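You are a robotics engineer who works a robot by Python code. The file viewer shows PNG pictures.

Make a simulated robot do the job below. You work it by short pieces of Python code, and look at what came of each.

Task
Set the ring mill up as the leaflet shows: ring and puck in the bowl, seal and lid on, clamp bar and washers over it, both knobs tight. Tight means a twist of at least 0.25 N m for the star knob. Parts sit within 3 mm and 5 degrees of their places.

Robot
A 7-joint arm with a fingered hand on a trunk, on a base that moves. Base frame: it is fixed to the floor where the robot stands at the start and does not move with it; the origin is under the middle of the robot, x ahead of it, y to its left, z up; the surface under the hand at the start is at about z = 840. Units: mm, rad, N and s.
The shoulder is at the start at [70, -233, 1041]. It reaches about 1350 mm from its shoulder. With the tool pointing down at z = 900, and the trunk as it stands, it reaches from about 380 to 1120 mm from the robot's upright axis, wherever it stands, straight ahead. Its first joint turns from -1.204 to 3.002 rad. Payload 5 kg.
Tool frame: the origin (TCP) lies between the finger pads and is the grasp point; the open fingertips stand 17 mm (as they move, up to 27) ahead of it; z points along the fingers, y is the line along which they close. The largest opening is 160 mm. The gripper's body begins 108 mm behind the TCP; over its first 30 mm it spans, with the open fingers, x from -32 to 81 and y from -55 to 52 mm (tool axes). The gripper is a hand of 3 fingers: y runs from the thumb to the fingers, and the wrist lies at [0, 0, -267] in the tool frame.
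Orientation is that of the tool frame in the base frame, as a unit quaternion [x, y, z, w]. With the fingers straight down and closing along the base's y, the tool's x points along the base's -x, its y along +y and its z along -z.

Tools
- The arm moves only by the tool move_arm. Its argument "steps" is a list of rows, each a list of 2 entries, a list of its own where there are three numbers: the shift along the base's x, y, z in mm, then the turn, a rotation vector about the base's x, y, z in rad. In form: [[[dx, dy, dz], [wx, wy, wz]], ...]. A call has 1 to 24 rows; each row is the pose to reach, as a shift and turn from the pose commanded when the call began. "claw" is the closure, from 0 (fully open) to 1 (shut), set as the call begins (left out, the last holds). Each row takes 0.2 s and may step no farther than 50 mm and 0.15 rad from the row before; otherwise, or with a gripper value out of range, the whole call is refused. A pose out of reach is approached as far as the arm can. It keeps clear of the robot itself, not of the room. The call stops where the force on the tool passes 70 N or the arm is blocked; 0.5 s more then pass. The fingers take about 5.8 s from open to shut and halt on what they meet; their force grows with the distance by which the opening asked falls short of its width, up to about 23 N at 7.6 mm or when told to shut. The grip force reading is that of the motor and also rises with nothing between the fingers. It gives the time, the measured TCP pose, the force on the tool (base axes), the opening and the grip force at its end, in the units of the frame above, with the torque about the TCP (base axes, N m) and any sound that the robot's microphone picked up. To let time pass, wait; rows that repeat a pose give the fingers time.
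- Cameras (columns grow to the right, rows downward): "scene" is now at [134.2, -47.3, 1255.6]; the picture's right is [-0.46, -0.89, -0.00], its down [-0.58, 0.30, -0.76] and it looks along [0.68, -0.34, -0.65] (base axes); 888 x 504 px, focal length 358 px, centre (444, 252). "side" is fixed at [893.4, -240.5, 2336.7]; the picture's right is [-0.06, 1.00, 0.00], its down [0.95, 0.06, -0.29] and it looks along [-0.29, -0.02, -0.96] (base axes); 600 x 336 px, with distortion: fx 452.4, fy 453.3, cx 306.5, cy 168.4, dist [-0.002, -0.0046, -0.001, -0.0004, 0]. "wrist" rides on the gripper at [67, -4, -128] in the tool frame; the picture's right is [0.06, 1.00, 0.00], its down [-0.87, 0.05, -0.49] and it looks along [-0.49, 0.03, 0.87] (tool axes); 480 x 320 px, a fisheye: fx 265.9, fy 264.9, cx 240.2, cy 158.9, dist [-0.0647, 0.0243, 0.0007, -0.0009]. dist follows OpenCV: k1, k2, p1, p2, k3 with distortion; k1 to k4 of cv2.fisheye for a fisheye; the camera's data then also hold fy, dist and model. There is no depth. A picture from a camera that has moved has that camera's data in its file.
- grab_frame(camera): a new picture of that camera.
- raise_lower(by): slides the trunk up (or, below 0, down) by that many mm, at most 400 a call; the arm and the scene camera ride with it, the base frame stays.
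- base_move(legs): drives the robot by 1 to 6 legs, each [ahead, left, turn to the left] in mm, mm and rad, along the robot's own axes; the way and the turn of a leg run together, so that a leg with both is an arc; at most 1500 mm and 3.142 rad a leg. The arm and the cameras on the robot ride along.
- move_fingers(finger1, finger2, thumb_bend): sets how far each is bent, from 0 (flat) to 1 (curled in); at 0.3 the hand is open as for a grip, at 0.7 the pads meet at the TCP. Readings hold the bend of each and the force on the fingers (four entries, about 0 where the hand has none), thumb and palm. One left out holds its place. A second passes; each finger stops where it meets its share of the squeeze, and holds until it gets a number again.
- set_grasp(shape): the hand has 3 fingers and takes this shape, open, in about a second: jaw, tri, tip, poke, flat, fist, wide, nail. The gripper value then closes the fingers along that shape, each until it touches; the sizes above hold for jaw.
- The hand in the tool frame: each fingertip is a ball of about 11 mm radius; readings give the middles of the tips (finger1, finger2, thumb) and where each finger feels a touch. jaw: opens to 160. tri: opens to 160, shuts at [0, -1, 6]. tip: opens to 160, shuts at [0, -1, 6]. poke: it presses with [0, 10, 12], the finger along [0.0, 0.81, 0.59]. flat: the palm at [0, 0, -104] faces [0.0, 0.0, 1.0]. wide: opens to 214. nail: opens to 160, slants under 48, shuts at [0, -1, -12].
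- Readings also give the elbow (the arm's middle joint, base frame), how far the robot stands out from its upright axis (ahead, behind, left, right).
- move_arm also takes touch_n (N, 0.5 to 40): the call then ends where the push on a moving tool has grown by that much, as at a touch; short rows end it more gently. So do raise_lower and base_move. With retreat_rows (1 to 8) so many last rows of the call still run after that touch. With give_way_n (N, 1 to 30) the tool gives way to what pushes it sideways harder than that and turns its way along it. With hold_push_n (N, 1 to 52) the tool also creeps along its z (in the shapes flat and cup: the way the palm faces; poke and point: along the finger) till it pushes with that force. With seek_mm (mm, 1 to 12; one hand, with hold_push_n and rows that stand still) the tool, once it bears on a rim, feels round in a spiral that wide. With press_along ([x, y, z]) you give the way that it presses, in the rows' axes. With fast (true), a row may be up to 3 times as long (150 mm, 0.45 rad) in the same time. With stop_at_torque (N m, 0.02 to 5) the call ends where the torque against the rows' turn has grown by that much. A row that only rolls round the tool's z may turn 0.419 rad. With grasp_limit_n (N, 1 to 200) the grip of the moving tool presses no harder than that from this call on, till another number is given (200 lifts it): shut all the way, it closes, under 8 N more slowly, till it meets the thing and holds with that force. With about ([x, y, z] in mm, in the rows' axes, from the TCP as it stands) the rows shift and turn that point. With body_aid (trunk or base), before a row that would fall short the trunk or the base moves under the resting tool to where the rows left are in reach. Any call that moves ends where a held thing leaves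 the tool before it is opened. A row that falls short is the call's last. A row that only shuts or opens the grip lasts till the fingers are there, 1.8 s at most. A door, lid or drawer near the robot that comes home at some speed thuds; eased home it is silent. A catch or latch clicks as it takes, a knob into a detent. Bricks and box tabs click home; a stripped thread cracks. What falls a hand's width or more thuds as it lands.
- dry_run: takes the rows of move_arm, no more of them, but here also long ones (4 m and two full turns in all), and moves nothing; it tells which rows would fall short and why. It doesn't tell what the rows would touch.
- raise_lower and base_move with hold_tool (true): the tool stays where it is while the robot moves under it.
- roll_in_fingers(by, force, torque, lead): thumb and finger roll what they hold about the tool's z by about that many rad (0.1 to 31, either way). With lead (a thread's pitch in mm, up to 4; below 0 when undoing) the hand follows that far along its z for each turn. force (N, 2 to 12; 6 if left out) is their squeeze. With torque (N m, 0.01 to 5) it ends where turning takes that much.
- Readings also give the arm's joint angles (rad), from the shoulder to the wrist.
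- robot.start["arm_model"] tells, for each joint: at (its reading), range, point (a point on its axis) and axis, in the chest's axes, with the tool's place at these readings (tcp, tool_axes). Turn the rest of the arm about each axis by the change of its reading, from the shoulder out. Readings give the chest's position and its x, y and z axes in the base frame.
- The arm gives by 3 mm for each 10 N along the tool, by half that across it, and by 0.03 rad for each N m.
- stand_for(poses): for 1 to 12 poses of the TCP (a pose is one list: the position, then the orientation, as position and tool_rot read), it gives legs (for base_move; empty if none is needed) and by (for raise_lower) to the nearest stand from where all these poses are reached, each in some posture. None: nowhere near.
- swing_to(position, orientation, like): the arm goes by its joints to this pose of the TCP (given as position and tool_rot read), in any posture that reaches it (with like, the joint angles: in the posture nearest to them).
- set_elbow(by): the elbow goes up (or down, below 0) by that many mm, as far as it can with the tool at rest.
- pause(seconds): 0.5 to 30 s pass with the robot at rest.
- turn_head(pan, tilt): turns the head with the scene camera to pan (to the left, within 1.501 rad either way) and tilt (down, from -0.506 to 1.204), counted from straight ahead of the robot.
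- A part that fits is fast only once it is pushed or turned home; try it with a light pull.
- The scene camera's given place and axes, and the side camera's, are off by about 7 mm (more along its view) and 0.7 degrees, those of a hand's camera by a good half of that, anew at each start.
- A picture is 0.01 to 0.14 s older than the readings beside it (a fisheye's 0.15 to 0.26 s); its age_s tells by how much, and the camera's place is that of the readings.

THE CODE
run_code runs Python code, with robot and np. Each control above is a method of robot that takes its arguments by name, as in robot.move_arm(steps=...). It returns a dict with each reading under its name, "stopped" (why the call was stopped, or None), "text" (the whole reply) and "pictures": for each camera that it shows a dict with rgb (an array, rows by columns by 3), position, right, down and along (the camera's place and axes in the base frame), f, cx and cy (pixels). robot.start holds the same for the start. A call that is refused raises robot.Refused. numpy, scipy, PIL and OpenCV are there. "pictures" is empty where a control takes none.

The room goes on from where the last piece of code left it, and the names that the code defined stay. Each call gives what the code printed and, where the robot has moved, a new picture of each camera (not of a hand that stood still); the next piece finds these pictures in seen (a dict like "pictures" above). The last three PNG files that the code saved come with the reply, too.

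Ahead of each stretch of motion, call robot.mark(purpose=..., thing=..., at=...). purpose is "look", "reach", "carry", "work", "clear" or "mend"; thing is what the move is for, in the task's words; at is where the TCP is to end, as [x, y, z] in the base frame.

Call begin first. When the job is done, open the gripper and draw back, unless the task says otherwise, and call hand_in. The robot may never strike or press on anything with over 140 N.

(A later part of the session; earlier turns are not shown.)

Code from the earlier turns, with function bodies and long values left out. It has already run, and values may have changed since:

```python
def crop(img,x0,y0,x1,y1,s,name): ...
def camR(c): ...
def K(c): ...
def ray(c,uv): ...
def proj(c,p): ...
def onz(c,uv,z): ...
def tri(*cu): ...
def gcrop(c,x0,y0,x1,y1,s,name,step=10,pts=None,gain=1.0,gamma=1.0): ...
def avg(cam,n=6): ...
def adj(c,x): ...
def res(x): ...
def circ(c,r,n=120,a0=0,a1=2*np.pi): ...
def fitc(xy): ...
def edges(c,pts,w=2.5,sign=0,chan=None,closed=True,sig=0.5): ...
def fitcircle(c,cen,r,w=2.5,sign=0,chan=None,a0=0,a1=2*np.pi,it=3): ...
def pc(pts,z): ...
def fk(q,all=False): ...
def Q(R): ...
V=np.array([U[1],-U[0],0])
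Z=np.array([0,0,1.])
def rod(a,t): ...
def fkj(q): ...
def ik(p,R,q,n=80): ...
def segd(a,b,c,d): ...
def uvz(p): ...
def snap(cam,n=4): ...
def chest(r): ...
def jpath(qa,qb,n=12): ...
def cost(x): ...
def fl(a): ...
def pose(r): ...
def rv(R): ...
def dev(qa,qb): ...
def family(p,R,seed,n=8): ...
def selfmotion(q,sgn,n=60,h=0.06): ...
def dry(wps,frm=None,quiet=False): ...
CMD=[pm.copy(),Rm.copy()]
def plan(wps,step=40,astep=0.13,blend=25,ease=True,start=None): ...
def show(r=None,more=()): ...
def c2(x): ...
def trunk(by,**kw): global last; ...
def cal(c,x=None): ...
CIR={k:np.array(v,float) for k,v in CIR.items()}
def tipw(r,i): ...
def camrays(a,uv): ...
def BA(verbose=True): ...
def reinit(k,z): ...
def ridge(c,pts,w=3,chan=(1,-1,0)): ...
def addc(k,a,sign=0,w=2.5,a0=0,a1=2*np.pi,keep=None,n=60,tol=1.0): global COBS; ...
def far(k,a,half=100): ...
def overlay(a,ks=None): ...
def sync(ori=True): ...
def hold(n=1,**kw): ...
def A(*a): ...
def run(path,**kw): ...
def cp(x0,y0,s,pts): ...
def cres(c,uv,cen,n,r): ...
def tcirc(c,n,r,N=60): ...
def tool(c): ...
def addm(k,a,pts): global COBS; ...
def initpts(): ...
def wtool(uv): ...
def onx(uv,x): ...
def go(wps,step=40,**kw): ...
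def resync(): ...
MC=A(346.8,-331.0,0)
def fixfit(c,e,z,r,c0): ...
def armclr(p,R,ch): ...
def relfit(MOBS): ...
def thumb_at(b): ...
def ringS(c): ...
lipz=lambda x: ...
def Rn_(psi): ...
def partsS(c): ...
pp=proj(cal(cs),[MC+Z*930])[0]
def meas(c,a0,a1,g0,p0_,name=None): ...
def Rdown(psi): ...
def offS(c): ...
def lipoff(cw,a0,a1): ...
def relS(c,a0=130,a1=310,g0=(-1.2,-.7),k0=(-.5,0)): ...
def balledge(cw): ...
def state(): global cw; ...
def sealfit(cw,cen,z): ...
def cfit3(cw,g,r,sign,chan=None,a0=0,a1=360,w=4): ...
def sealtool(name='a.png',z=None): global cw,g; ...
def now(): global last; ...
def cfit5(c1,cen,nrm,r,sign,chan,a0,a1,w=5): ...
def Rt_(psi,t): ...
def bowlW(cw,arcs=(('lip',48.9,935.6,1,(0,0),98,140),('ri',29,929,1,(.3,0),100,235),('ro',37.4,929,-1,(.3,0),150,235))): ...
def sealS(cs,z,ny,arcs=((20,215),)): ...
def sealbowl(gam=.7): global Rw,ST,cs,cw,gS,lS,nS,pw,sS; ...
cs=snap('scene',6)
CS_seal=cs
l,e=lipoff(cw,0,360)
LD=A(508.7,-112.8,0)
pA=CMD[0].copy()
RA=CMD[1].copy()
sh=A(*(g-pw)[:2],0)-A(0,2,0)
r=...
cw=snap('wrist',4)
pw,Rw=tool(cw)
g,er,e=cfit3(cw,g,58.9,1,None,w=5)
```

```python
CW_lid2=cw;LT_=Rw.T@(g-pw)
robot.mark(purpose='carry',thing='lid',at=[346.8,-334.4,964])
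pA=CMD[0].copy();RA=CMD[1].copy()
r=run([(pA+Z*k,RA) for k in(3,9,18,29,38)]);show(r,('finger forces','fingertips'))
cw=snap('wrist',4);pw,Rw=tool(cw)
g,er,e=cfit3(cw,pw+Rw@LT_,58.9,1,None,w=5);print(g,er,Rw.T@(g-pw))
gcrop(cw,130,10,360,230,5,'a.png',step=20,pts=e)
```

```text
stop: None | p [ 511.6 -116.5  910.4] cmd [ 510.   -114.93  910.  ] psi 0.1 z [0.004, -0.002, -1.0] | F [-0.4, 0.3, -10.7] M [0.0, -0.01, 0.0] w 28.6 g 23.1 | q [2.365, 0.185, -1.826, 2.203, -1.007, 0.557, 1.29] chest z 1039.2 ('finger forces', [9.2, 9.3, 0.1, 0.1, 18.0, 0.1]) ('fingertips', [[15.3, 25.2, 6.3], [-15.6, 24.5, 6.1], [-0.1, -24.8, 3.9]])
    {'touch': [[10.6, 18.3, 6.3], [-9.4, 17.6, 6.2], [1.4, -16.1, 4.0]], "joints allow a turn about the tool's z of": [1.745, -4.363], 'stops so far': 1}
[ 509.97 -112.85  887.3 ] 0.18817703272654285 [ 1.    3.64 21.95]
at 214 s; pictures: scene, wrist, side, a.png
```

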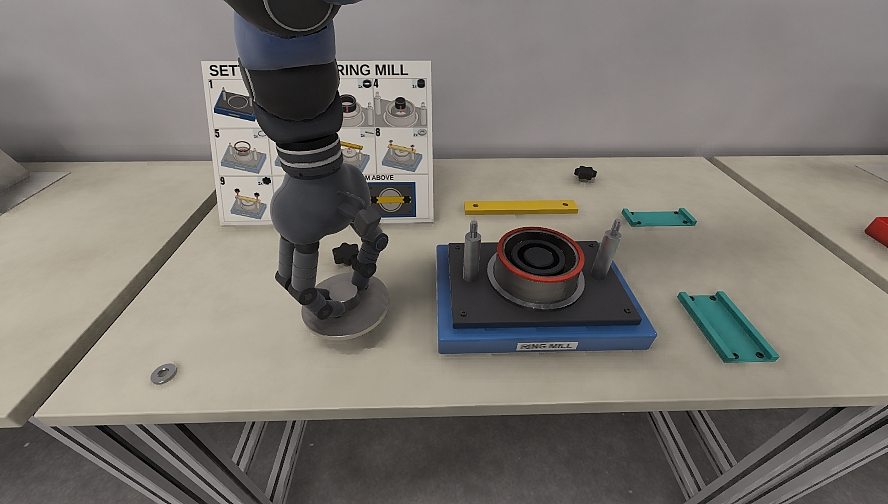

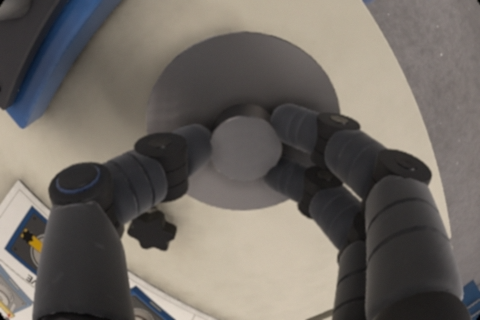

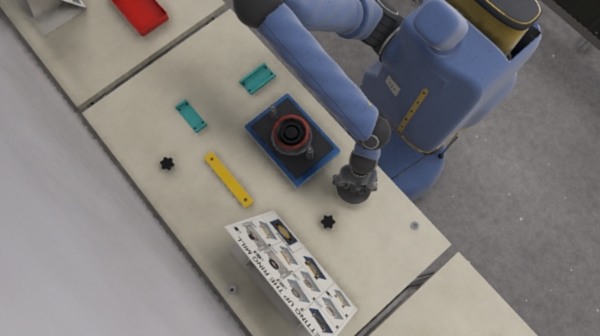

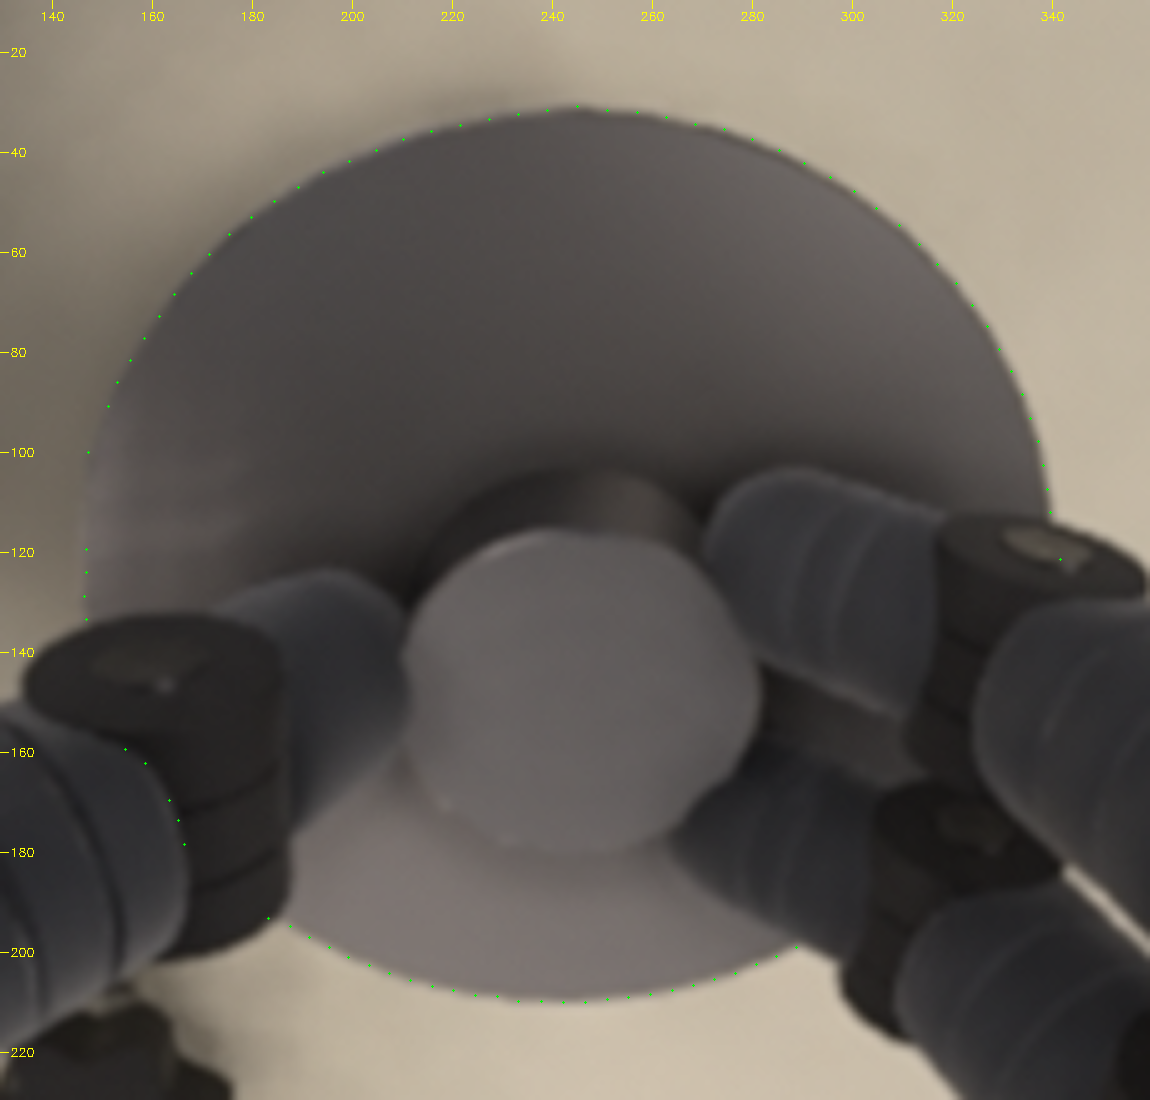

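```python
def lidtool():
    global cw,pw,Rw,g,LT_,e
    cw=snap('wrist',4);pw,Rw=tool(cw)
    g,er,e=cfit3(cw,pw+Rw@LT_,58.9,0,None,w=3);LT_=Rw.T@(g-pw);print('lid',g,round(er,2),LT_)
lidtool()
last=robot.pause(seconds=1.0);show(last,('finger forces','fingertips'))
lidtool()
```

```text
lid [ 509.97 -112.91  887.3 ] 0.2 [ 1.    3.58 21.95]
stop: None | p [ 511.4 -116.4  910.9] cmd [ 510.   -114.93  910.  ] psi 0.1 z [0.004, -0.002, -1.0] | F [0.9, -0.1, -11.2] M [-0.04, -0.01, 0.01] w 28.6 g 23.1 | q [2.365, 0.185, -1.826, 2.203, -1.007, 0.557, 1.29] chest z 1039.2 ('finger forces', [9.3, 9.3, 0.0, 0.1, 17.9, 0.0]) ('fingertips', [[15.3, 25.2, 6.3], [-15.6, 24.5, 6.1], [-0.1, -24.8, 3.9]])
    {'mean force': [0.25, 0.13, -10.69], 'touch': [[11.0, 18.9, 6.1], [-9.1, 17.0, 6.3], [1.3, -15.5, 4.1]], 'stops so far': 1}
lid [ 509.69 -112.8   887.75] 0.19 [ 0.95  3.61 21.89]
at 215 s; pictures: scene, wrist, side
```

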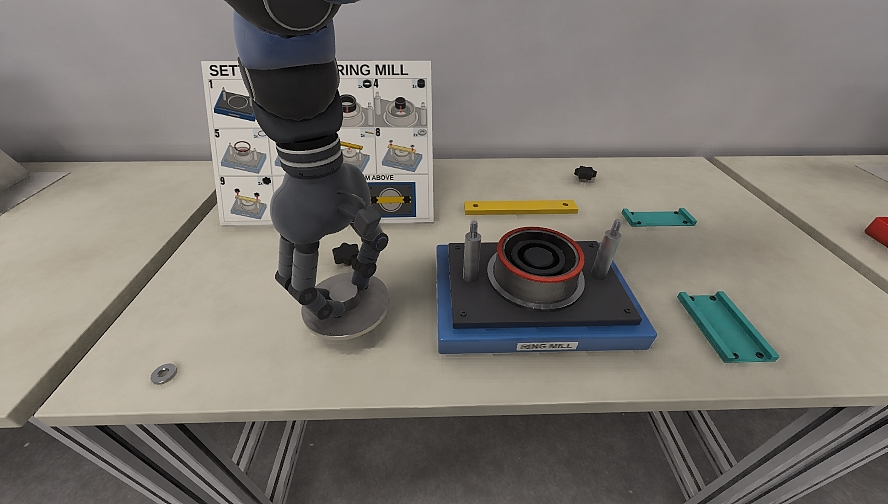

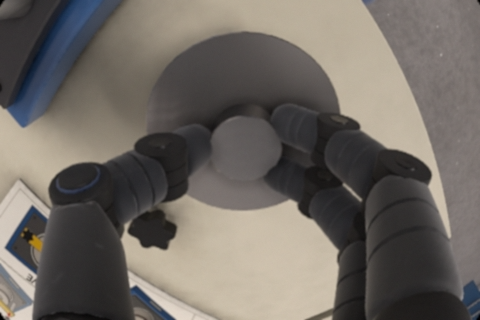

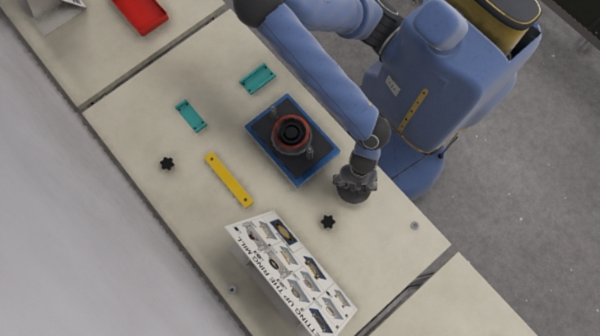

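```python
pe=MC+A(0,0,0)-A(*(Rdown(0)@LT_)[:2],0)+Z*984
resync()
path=plan([(A(500,-128,1000),Rdown(0)),(A(478,-160,1045),Rdown(0)),(pe+A(14,18,61),Rdown(0)),(pe+Z*28,Rdown(0)),(pe,Rdown(0))],step=22,blend=16)
for p_,R_ in path:
    c0=p_+R_@LT_;dd_=np.linalg.norm(c0[:2]-A(415.1,-265.1,0)[:2])
    if dd_<85:print(round(dd_),round(c0[2]-11.5),end=' | ')
print(len(path))
r=run(path);show(r,('finger forces',))
lidtool();cs=snap('scene',5)
gcrop(cw,100,0,400,230,4,'a.png',step=20,pts=e);gcrop(cs,pp[0]-65,pp[1]-65,pp[0]+65,pp[1]+45,8,'b.png',gamma=.7)
```

```text
78 1012 | 57 1012 | 37 1012 | 20 1012 | 17 1012 | 33 1012 | 53 1011 | 71 1006 | 84 992 | 21
stop: None | p [ 346.1 -334.6  983.4] cmd [ 347.75 -334.61  984.  ] psi 0.1 z [0.002, 0.002, -1.0] | F [0.2, -0.1, -10.5] M [-0.01, 0.03, 0.01] w 28.6 g 22.6 | q [2.571, 0.668, -2.035, 2.313, -1.203, 0.693, 0.799] chest z 1040.0 ('finger forces', [9.3, 9.2, 0.1, 0.0, 17.8, 0.1])
    {'touch': [[11.1, 18.1, 5.8], [-10.0, 17.5, 6.2], [0.4, -15.7, 4.3]], "joints allow a turn about the tool's z of": [2.094, -3.84], 'stops so far': 1}
lid [ 344.5  -330.38  961.36] 0.13 [ 1.29  3.27 21.66]
at 220 s; pictures: scene, wrist, side, a.png, b.png
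```

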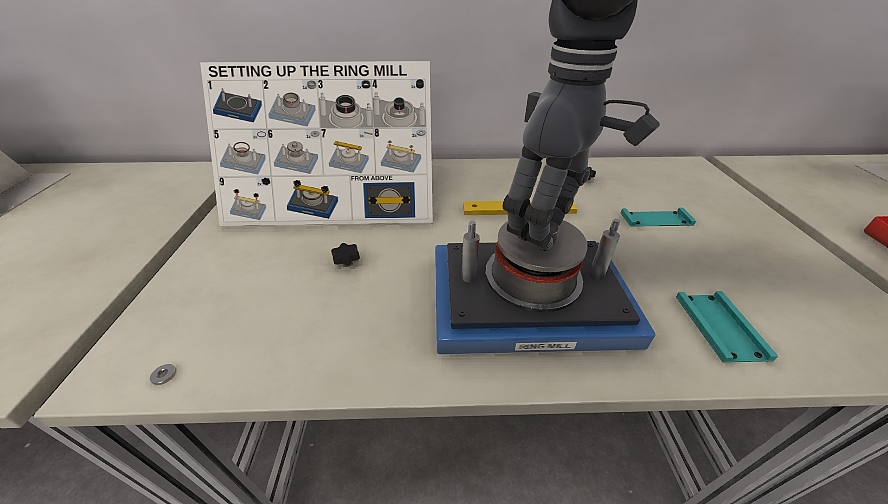

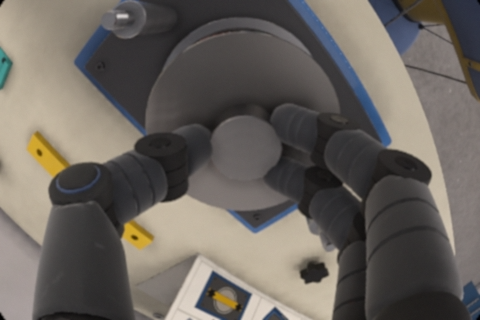

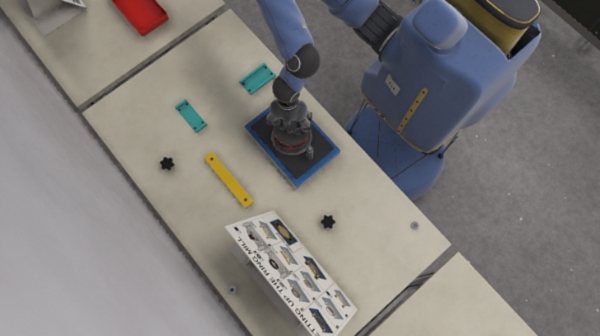

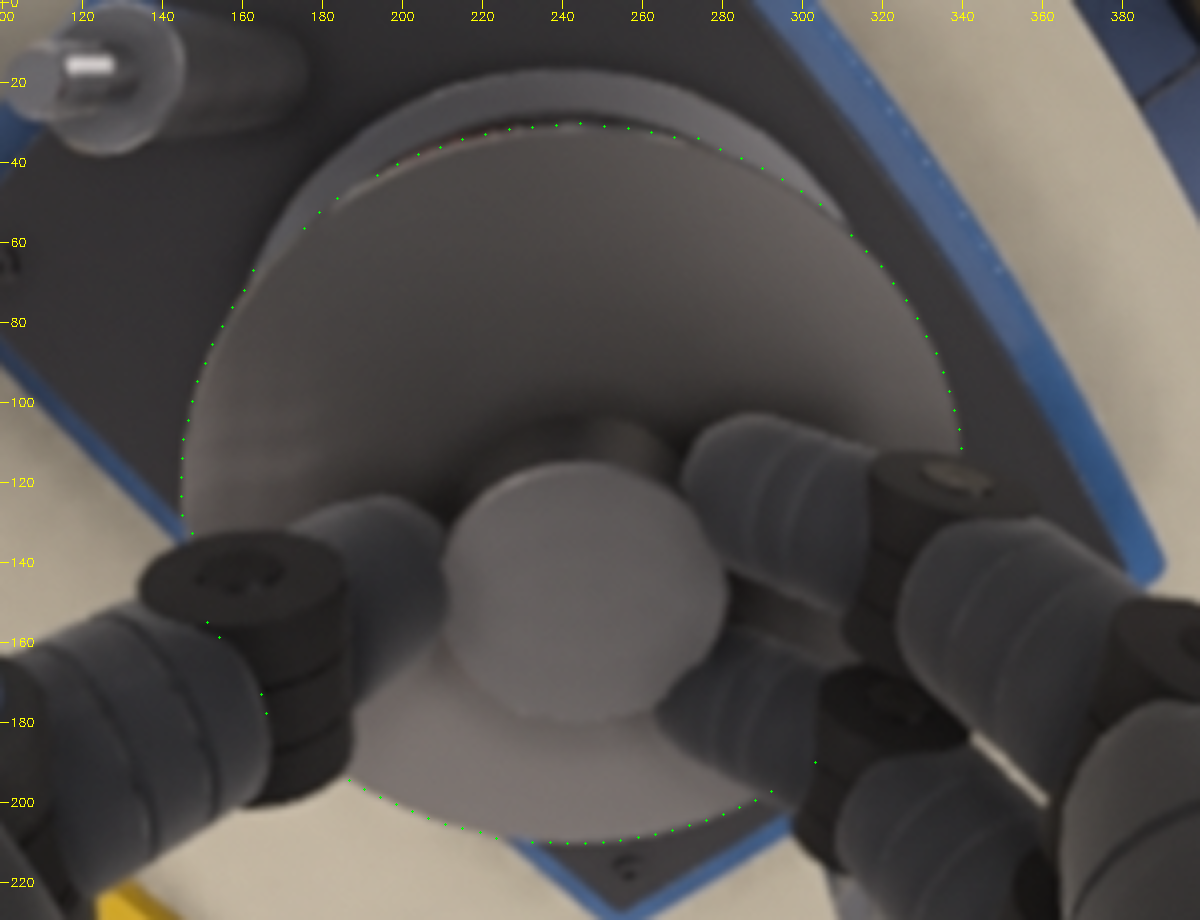

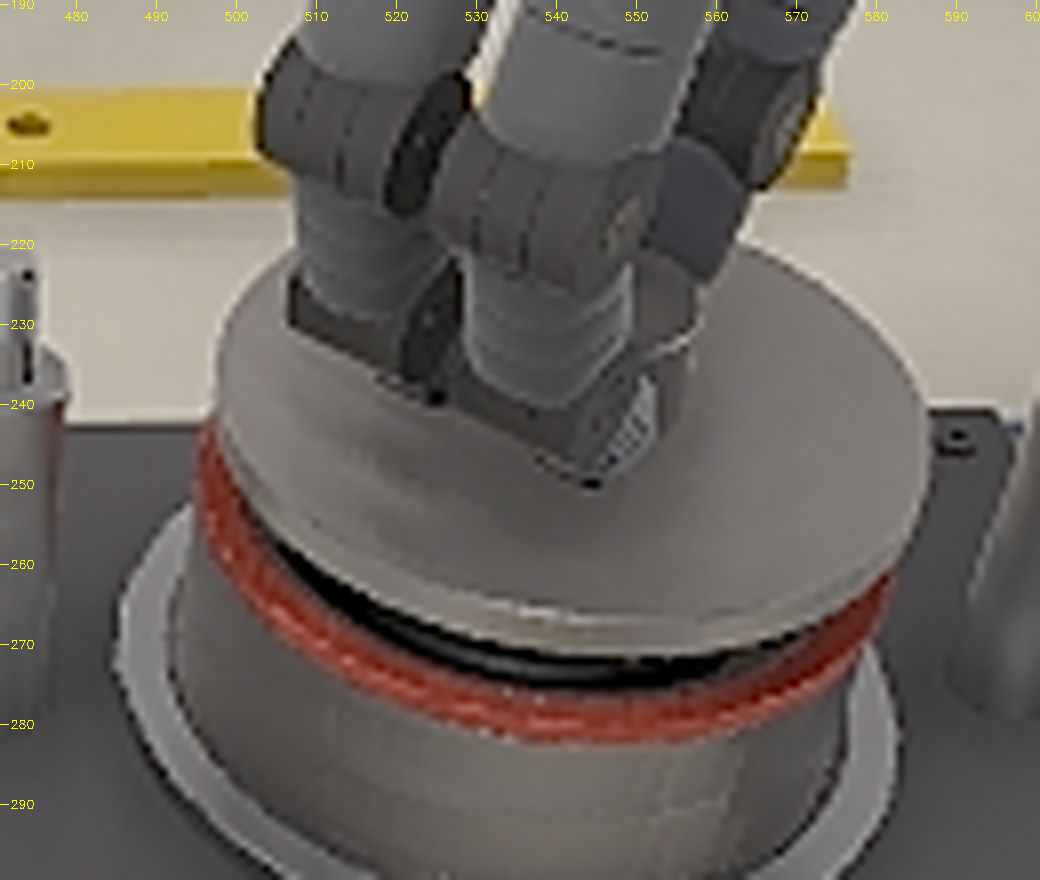

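```python
def circoff(c1,cen,r,sg,a0,a1,chan=None,w=3.5):
    cc=cal(c1);g_=np.array(cen,float)
    for i in range(3):
        e=edges(cc,circ(g_,r,60,np.radians(a0),np.radians(a1)),w if i<2 else 2,sg,chan);g_,er=fixfit(cc,e,cen[2],r,g_)
    return (g_-cen)[:2],e
def lidrel():
    global cs
    o1,e1=circoff(cw,CIR['seatO'][:3],70.1,-1,130,235);o2,e2=circoff(cw,CIR['postR'][:3],11,-1,-30,130)
    bc=A(347,-331.4,0);print('seat',o1,'post',o2,'lid rel',(g-bc)[:2]-o1,(g-bc)[:2]-o2)
    cs=snap('scene',5);cc=cal(cs)
    def sil(cen,r,sg,chan):
        out=[];EE=[]
        for a in(29,197):
            e=edges(cc,circ(cen,r,9,np.radians(a-7),np.radians(a+9)),4,sg[a>100],chan);P_=onz(cc,e,cen[2]);out.append(np.median(np.linalg.norm((P_-cen)[:,:2],axis=1)));EE.append(e)
        return (out[0]-out[1])/2,np.mean(out),np.vstack(EE)
    a=sil(bc+Z*g[2],59,(0,0),None);b=sil(bc+Z*936,59.3,(-1,-1),[1,-.6,-.6]);print('scene lateral',a[:2],b[:2],a[0]-b[0]+.2,'wrist lateral',((g-bc)[:2]-o1)@[.92,.39])
    gcrop(cw,100,0,400,230,4,'a.png',step=20,pts=np.vstack([e1,e2]));gcrop(cs,pp[0]-60,pp[1]-50,pp[0]+60,pp[1]+45,9,'b.png',gamma=.7,pts=np.vstack([a[2],b[2]]))
lidrel()
```

```text
seat [-0.36 -0.51] post [-0.62  0.57] lid rel [-2.14  1.53] [-1.88  0.45]
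scene lateral (np.float64(-1.364933255723244), np.float64(58.92740720150922)) (np.float64(-0.6692877434757492), np.float64(59.69367516169244)) -0.4956455122474949 wrist lateral -1.3725388259800553
at 220 s; pictures: a.png, b.png
```

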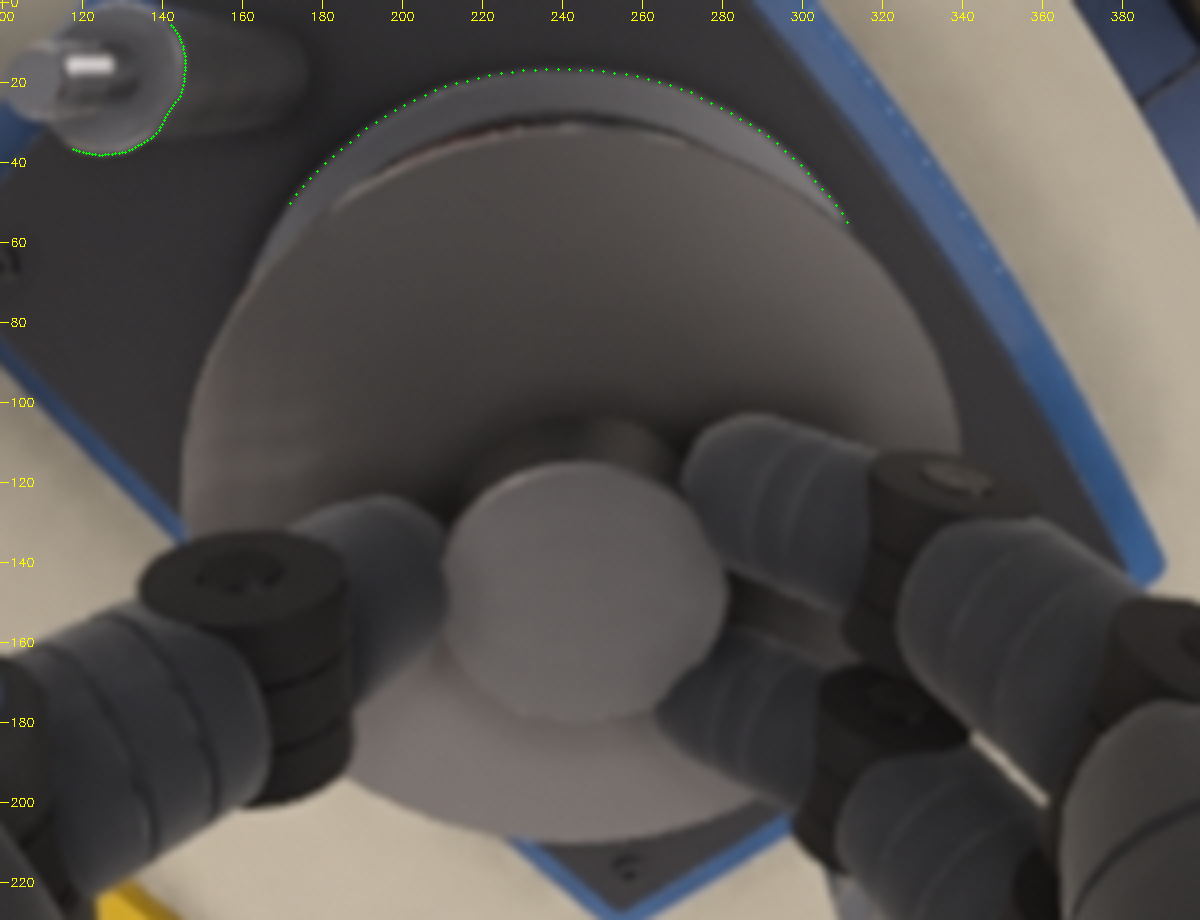

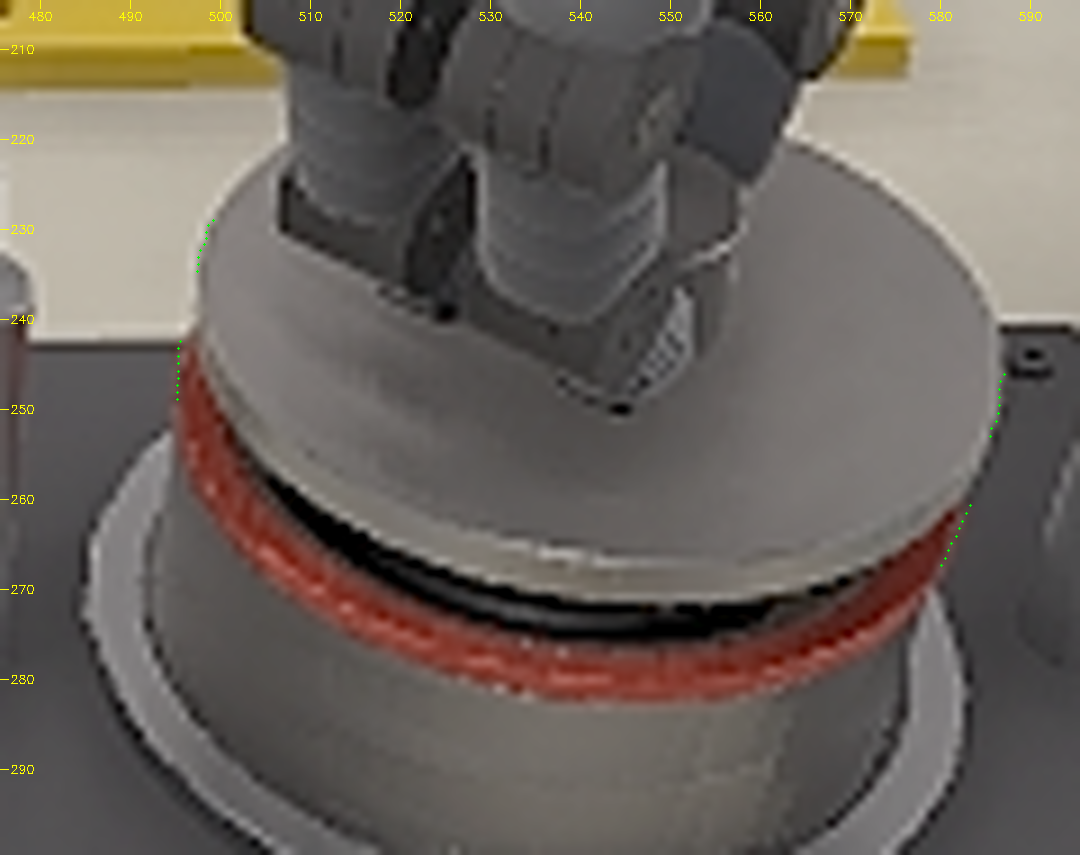

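```python
pA=CMD[0].copy();RA=CMD[1].copy();sh=A(1.6,-1.0,0)
r=run([(pA+sh*.7-Z*3.5,RA),(pA+sh-Z*8,RA),(pA+sh-Z*11,RA)]);show(r)
lidtool();lidrel()
```

```text
stop: None | p [ 347.3 -335.9  972.7] cmd [ 349.35 -335.61  973.  ] psi 0.1 z [0.002, 0.002, -1.0] | F [-0.9, 0.1, -10.8] M [-0.05, 0.0, -0.02] w 28.6 g 22.5 | q [2.553, 0.67, -2.037, 2.318, -1.196, 0.67, 0.805] chest z 1040.0
    {'touch': [[11.7, 18.2, 5.9], [-10.1, 17.7, 5.9], [0.9, -15.9, 3.4]], "joints allow a turn about the tool's z of": [2.094, -3.84], 'stops so far': 1}
lid [ 345.35 -331.89  950.83] 0.14 [ 1.41  3.33 21.34]
seat [-1.84 -0.45] post [-2.06  1.13] lid rel [ 0.19 -0.04] [ 0.41 -1.62]
scene lateral (np.float64(-0.32044941053530707), np.float64(58.77676785321697)) (np.float64(-0.30057357344988844), np.float64(60.49644235956553)) 0.1801241629145814 wrist lateral 0.16139965486029043
at 221 s; pictures: scene, wrist, side, a.png, b.png
```

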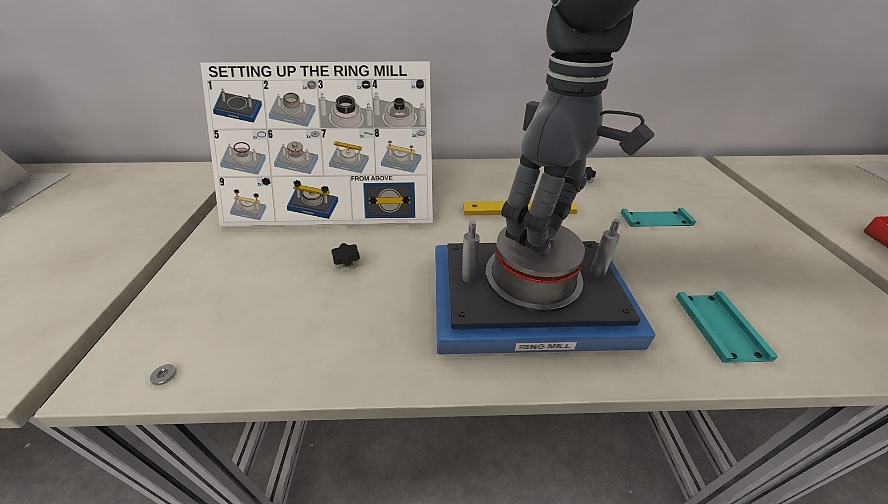

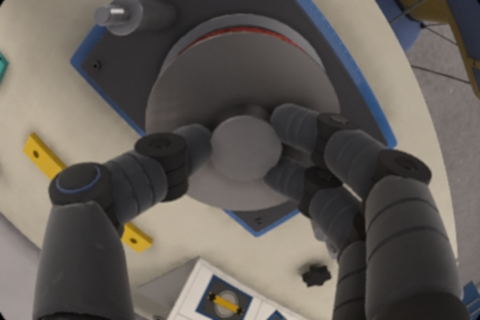

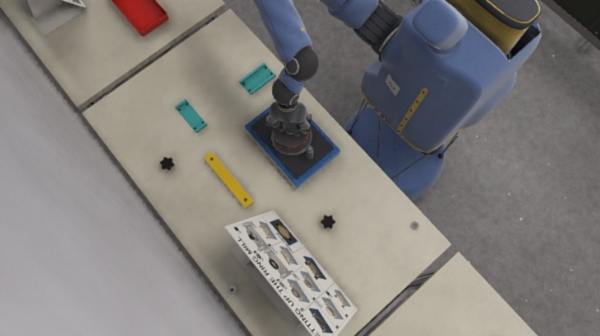

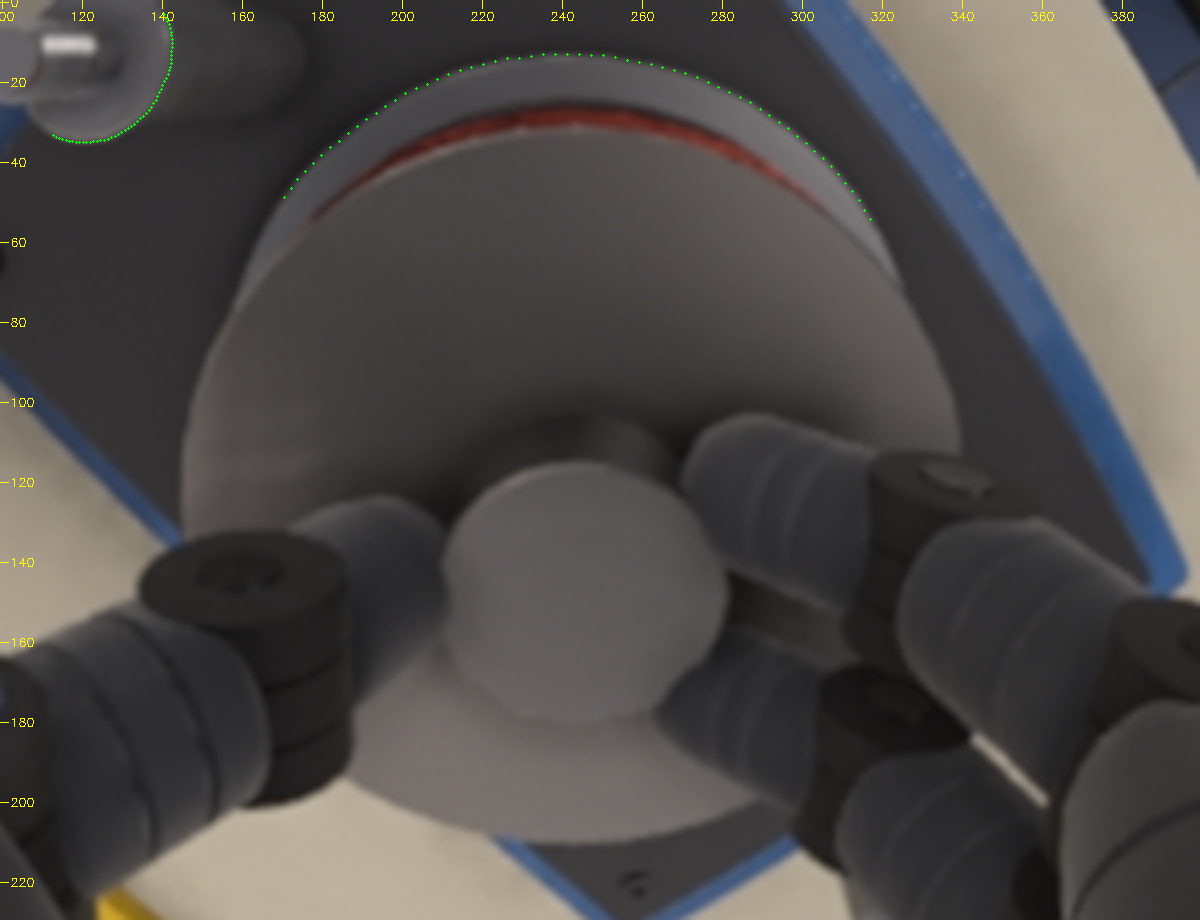

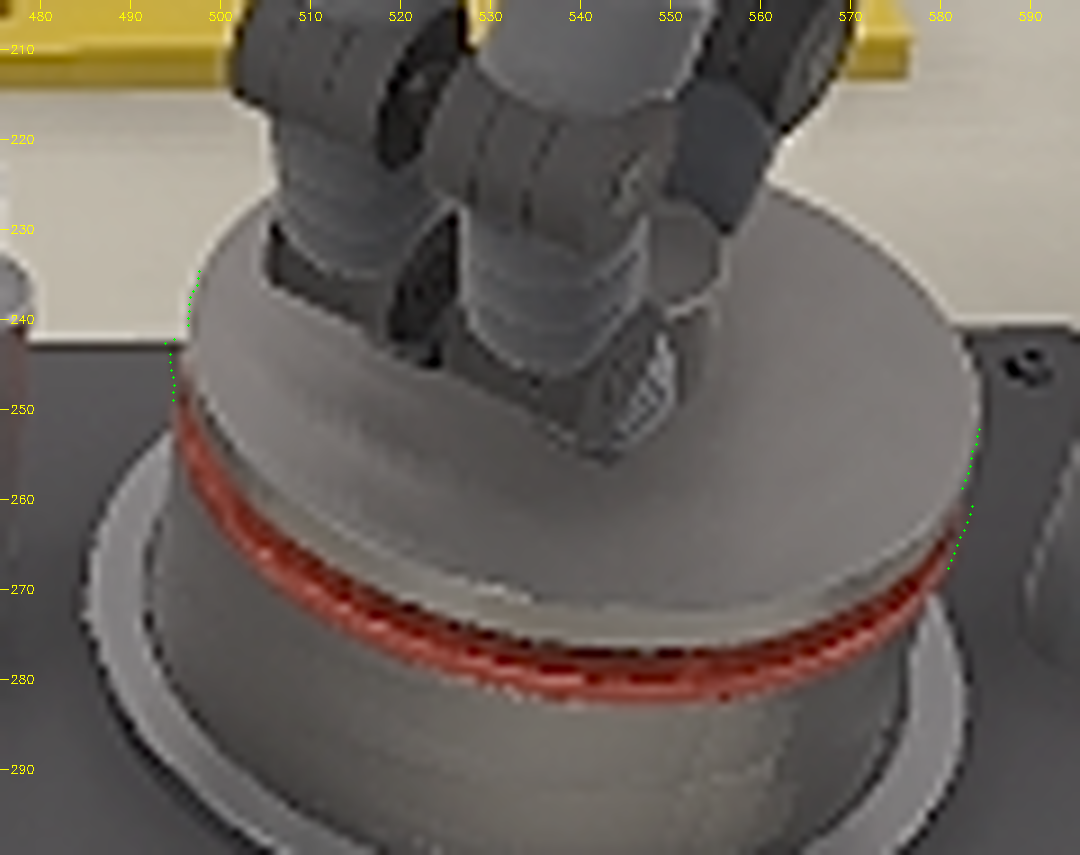

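```python
pA=CMD[0].copy();RA=CMD[1].copy();sh=A(-.2,.3,0)
r=run([(pA+sh-Z*k,RA) for k in(1.8,3.4,4.8,6.2,7.5,8.7,9.8,10.8)],touch_n=13);show(r,('finger forces',))
lidtool();lidrel()
```

```text
stop: stopped in row 8: the force on the tool changed by as much as was asked; the commanded pose now lies on the row's line, as far along as the tool got | p [ 348.  -334.5  966.6] cmd [ 348.  -334.5  966.6] psi 0.1 z [0.002, 0.004, -1.0] | F [-1.4, -0.4, -10.2] M [0.0, -0.03, 0.02] w 28.6 g 23.0 | q [2.541, 0.672, -2.035, 2.323, -1.194, 0.658, 0.808] chest z 1039.9 ('finger forces', [10.4, 9.9, 0.0, 0.0, 19.2, 0.0])
    {'touch': [[11.4, 18.6, 6.3], [-10.1, 19.2, 6.2], [1.3, -15.5, 3.6]], "joints allow a turn about the tool's z of": [2.094, -3.84], 'stops so far': 1, 'stopped in row 8': "the force on the tool changed by as much as was asked; the commanded pose now lies on the row's line, as far along as the tool got"}
lid [ 349.63 -331.89  946.09] 0.2 [ 1.46  3.7  20.2 ]
seat [ 2.75 -0.5 ] post [ 2.53 -0.09] lid rel [-0.12  0.01] [ 0.1 -0.4]
scene lateral (np.float64(0.1947462087836911), np.float64(58.61396261725331)) (np.float64(-0.2988140400752535), np.float64(60.47818559145824)) 0.6935602488589445 wrist lateral -0.11014715025538464
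at 223 s; pictures: scene, wrist, side, a.png, b.png
```

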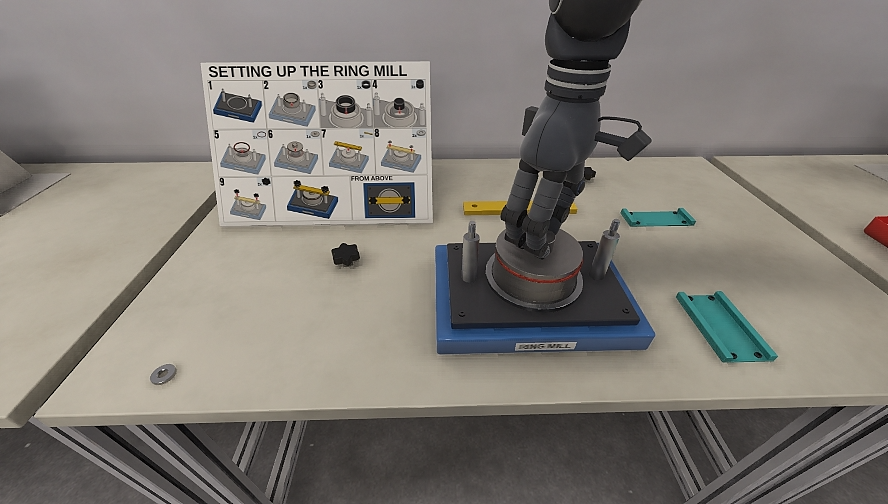

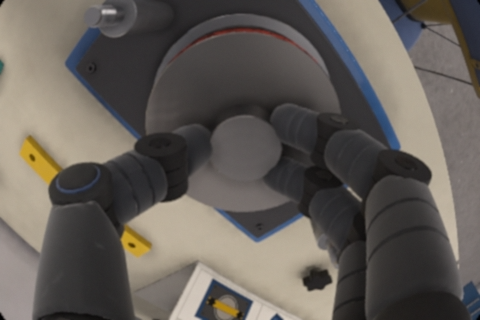

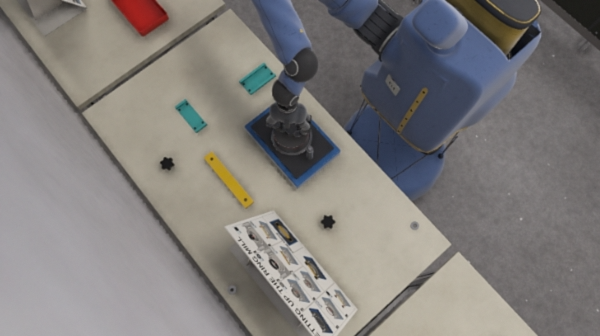

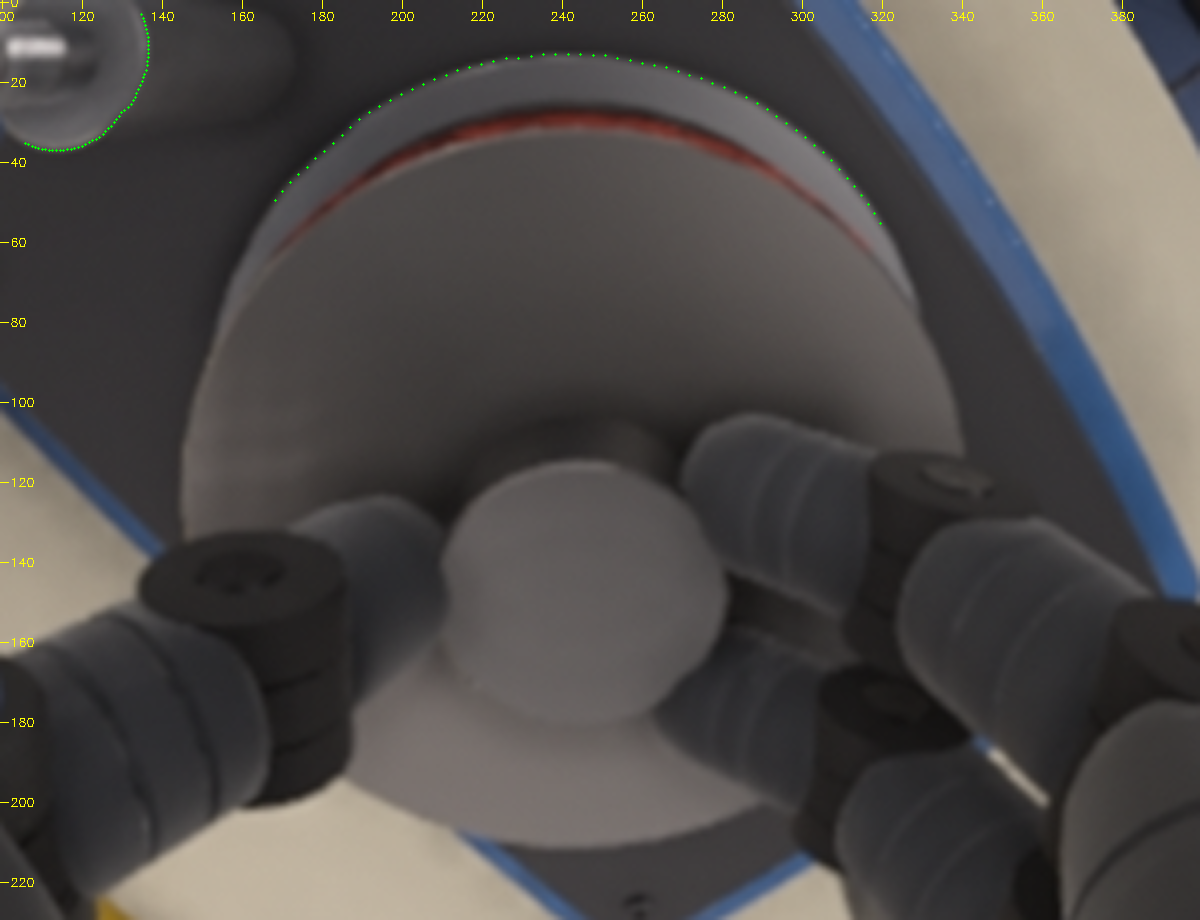

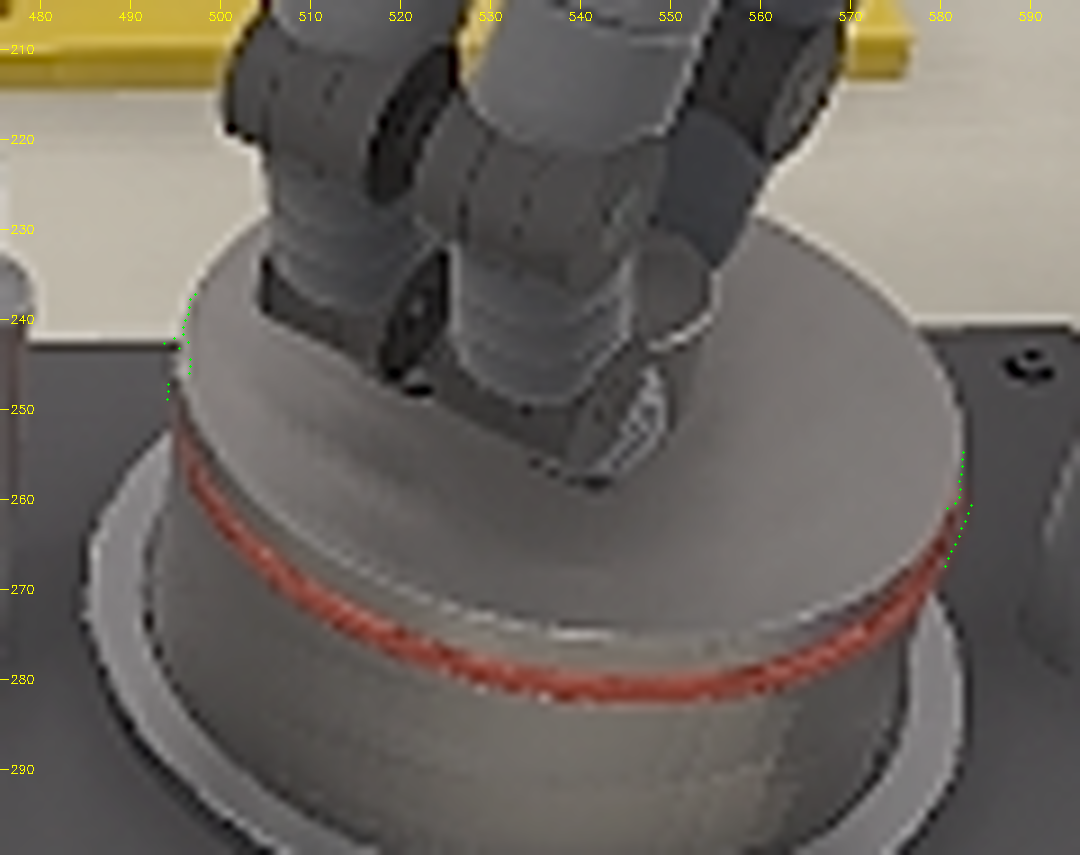

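```python
robot.mark(purpose='work',thing='lid',at=[348,-334.7,962])
pA=CMD[0].copy();RA=CMD[1].copy()
r=run([(pA-Z*k,RA) for k in(2,4,5.8,7)]);show(r,('finger forces',));lidtool()
robot.mark(purpose='clear',thing='lid',at=[348,-334.7,1020])
r=run([(pA-Z*3,RA)],claw=.63);show(r,('finger forces',))
```

```text
stop: None | p [ 349.2 -334.6  964.4] cmd [ 348.  -334.5  959.6] psi 0.2 z [0.004, 0.004, -1.0] | F [-1.4, -3.6, 8.9] M [-0.01, 0.0, -0.01] w 29.1 g 23.5 | q [2.536, 0.674, -2.033, 2.325, -1.194, 0.653, 0.812] chest z 1040.3 ('finger forces', [10.7, 10.3, 0.1, 0.1, 23.2, 0.0])
    {'touch': [[11.0, 18.2, 5.7], [-10.9, 17.5, 5.9], [1.3, -15.6, 3.8]], "joints allow a turn about the tool's z of": [2.094, -3.84], 'stops so far': 1}
lid [ 346.77 -331.4   945.54] 0.19 [ 1.5   3.45 19.69]
stop: None | p [ 348.1 -333.5  964. ] cmd [ 348.  -334.5  963.6] psi 0.2 z [0.002, 0.004, -1.0] | F [-0.1, 0.3, 2.8] M [-0.07, 0.02, 0.02] w 33.4 g 0.0 | q [2.534, 0.672, -2.032, 2.325, -1.194, 0.653, 0.813] chest z 1039.9 ('finger forces', [0.1, 0.2, 0.0, 0.0, 3.0, 0.0])
    {'touch': [None, None, [1.0, -25.6, 13.6]], "joints allow a turn about the tool's z of": [2.094, -3.84], 'stops so far': 1}
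at 225 s; pictures: scene, wrist, side
```

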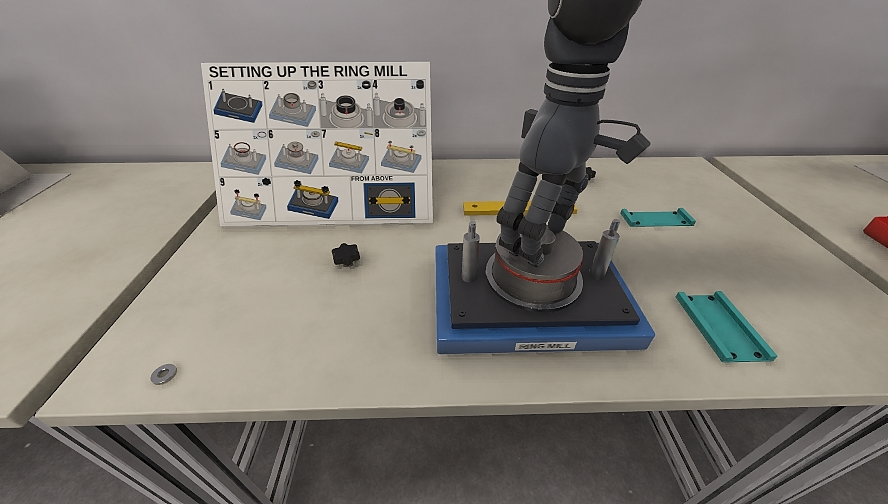

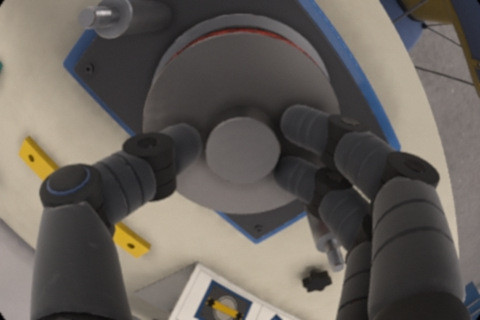

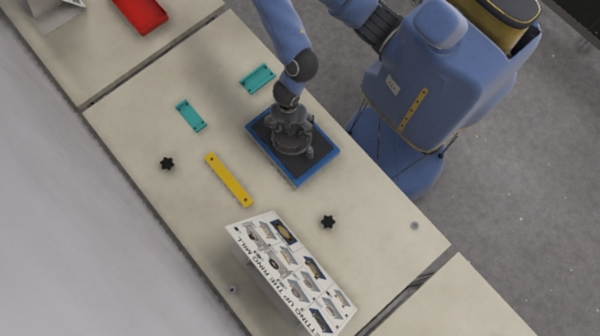

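```python
pA=CMD[0].copy();RA=CMD[1].copy()
path=[(pA+Z*3,RA),(pA+Z*9,RA)]
path+=plan([(pA+Z*45,Rdown(0)),(pA+Z*72+V*45,Rdown(14))],step=20,blend=10,start=path[-1])
r=run(path);show(r,('finger forces',))
BR=A(500.1,-539.65,0)
robot.mark(purpose='reach',thing='clamp bar',at=[500.1,-539.7,839])
last=robot.set_grasp(shape='nail')
cs=snap('scene',8);cw=snap('wrist',5);CS_lid=cs
gcrop(cs,pp[0]-80,pp[1]-65,pp[0]+90,pp[1]+45,7,'b.png',gamma=.7)
gcrop(CS_seal,455,192,585,222,9,'c.png',step=5)
```

```text
stop: None | p [ 381.5 -368.9 1035.6] cmd [ 379.32 -366.81 1035.6 ] psi 14.0 z [-0.004, 0.003, -1.0] | F [0.3, 0.1, -0.5] M [0.01, -0.01, -0.01] w 59.1 g 0.0 | q [2.604, 0.618, -2.07, 2.149, -1.264, 0.766, 0.403] chest z 1040.4 ('finger forces', [0.0, 0.0, 0.0, 0.0, 0.0, 0.0])
    {"joints allow a turn about the tool's z of": [2.618, -3.491], 'stops so far': 1}
at 228 s; pictures: scene, wrist, side, b.png, c.png
```

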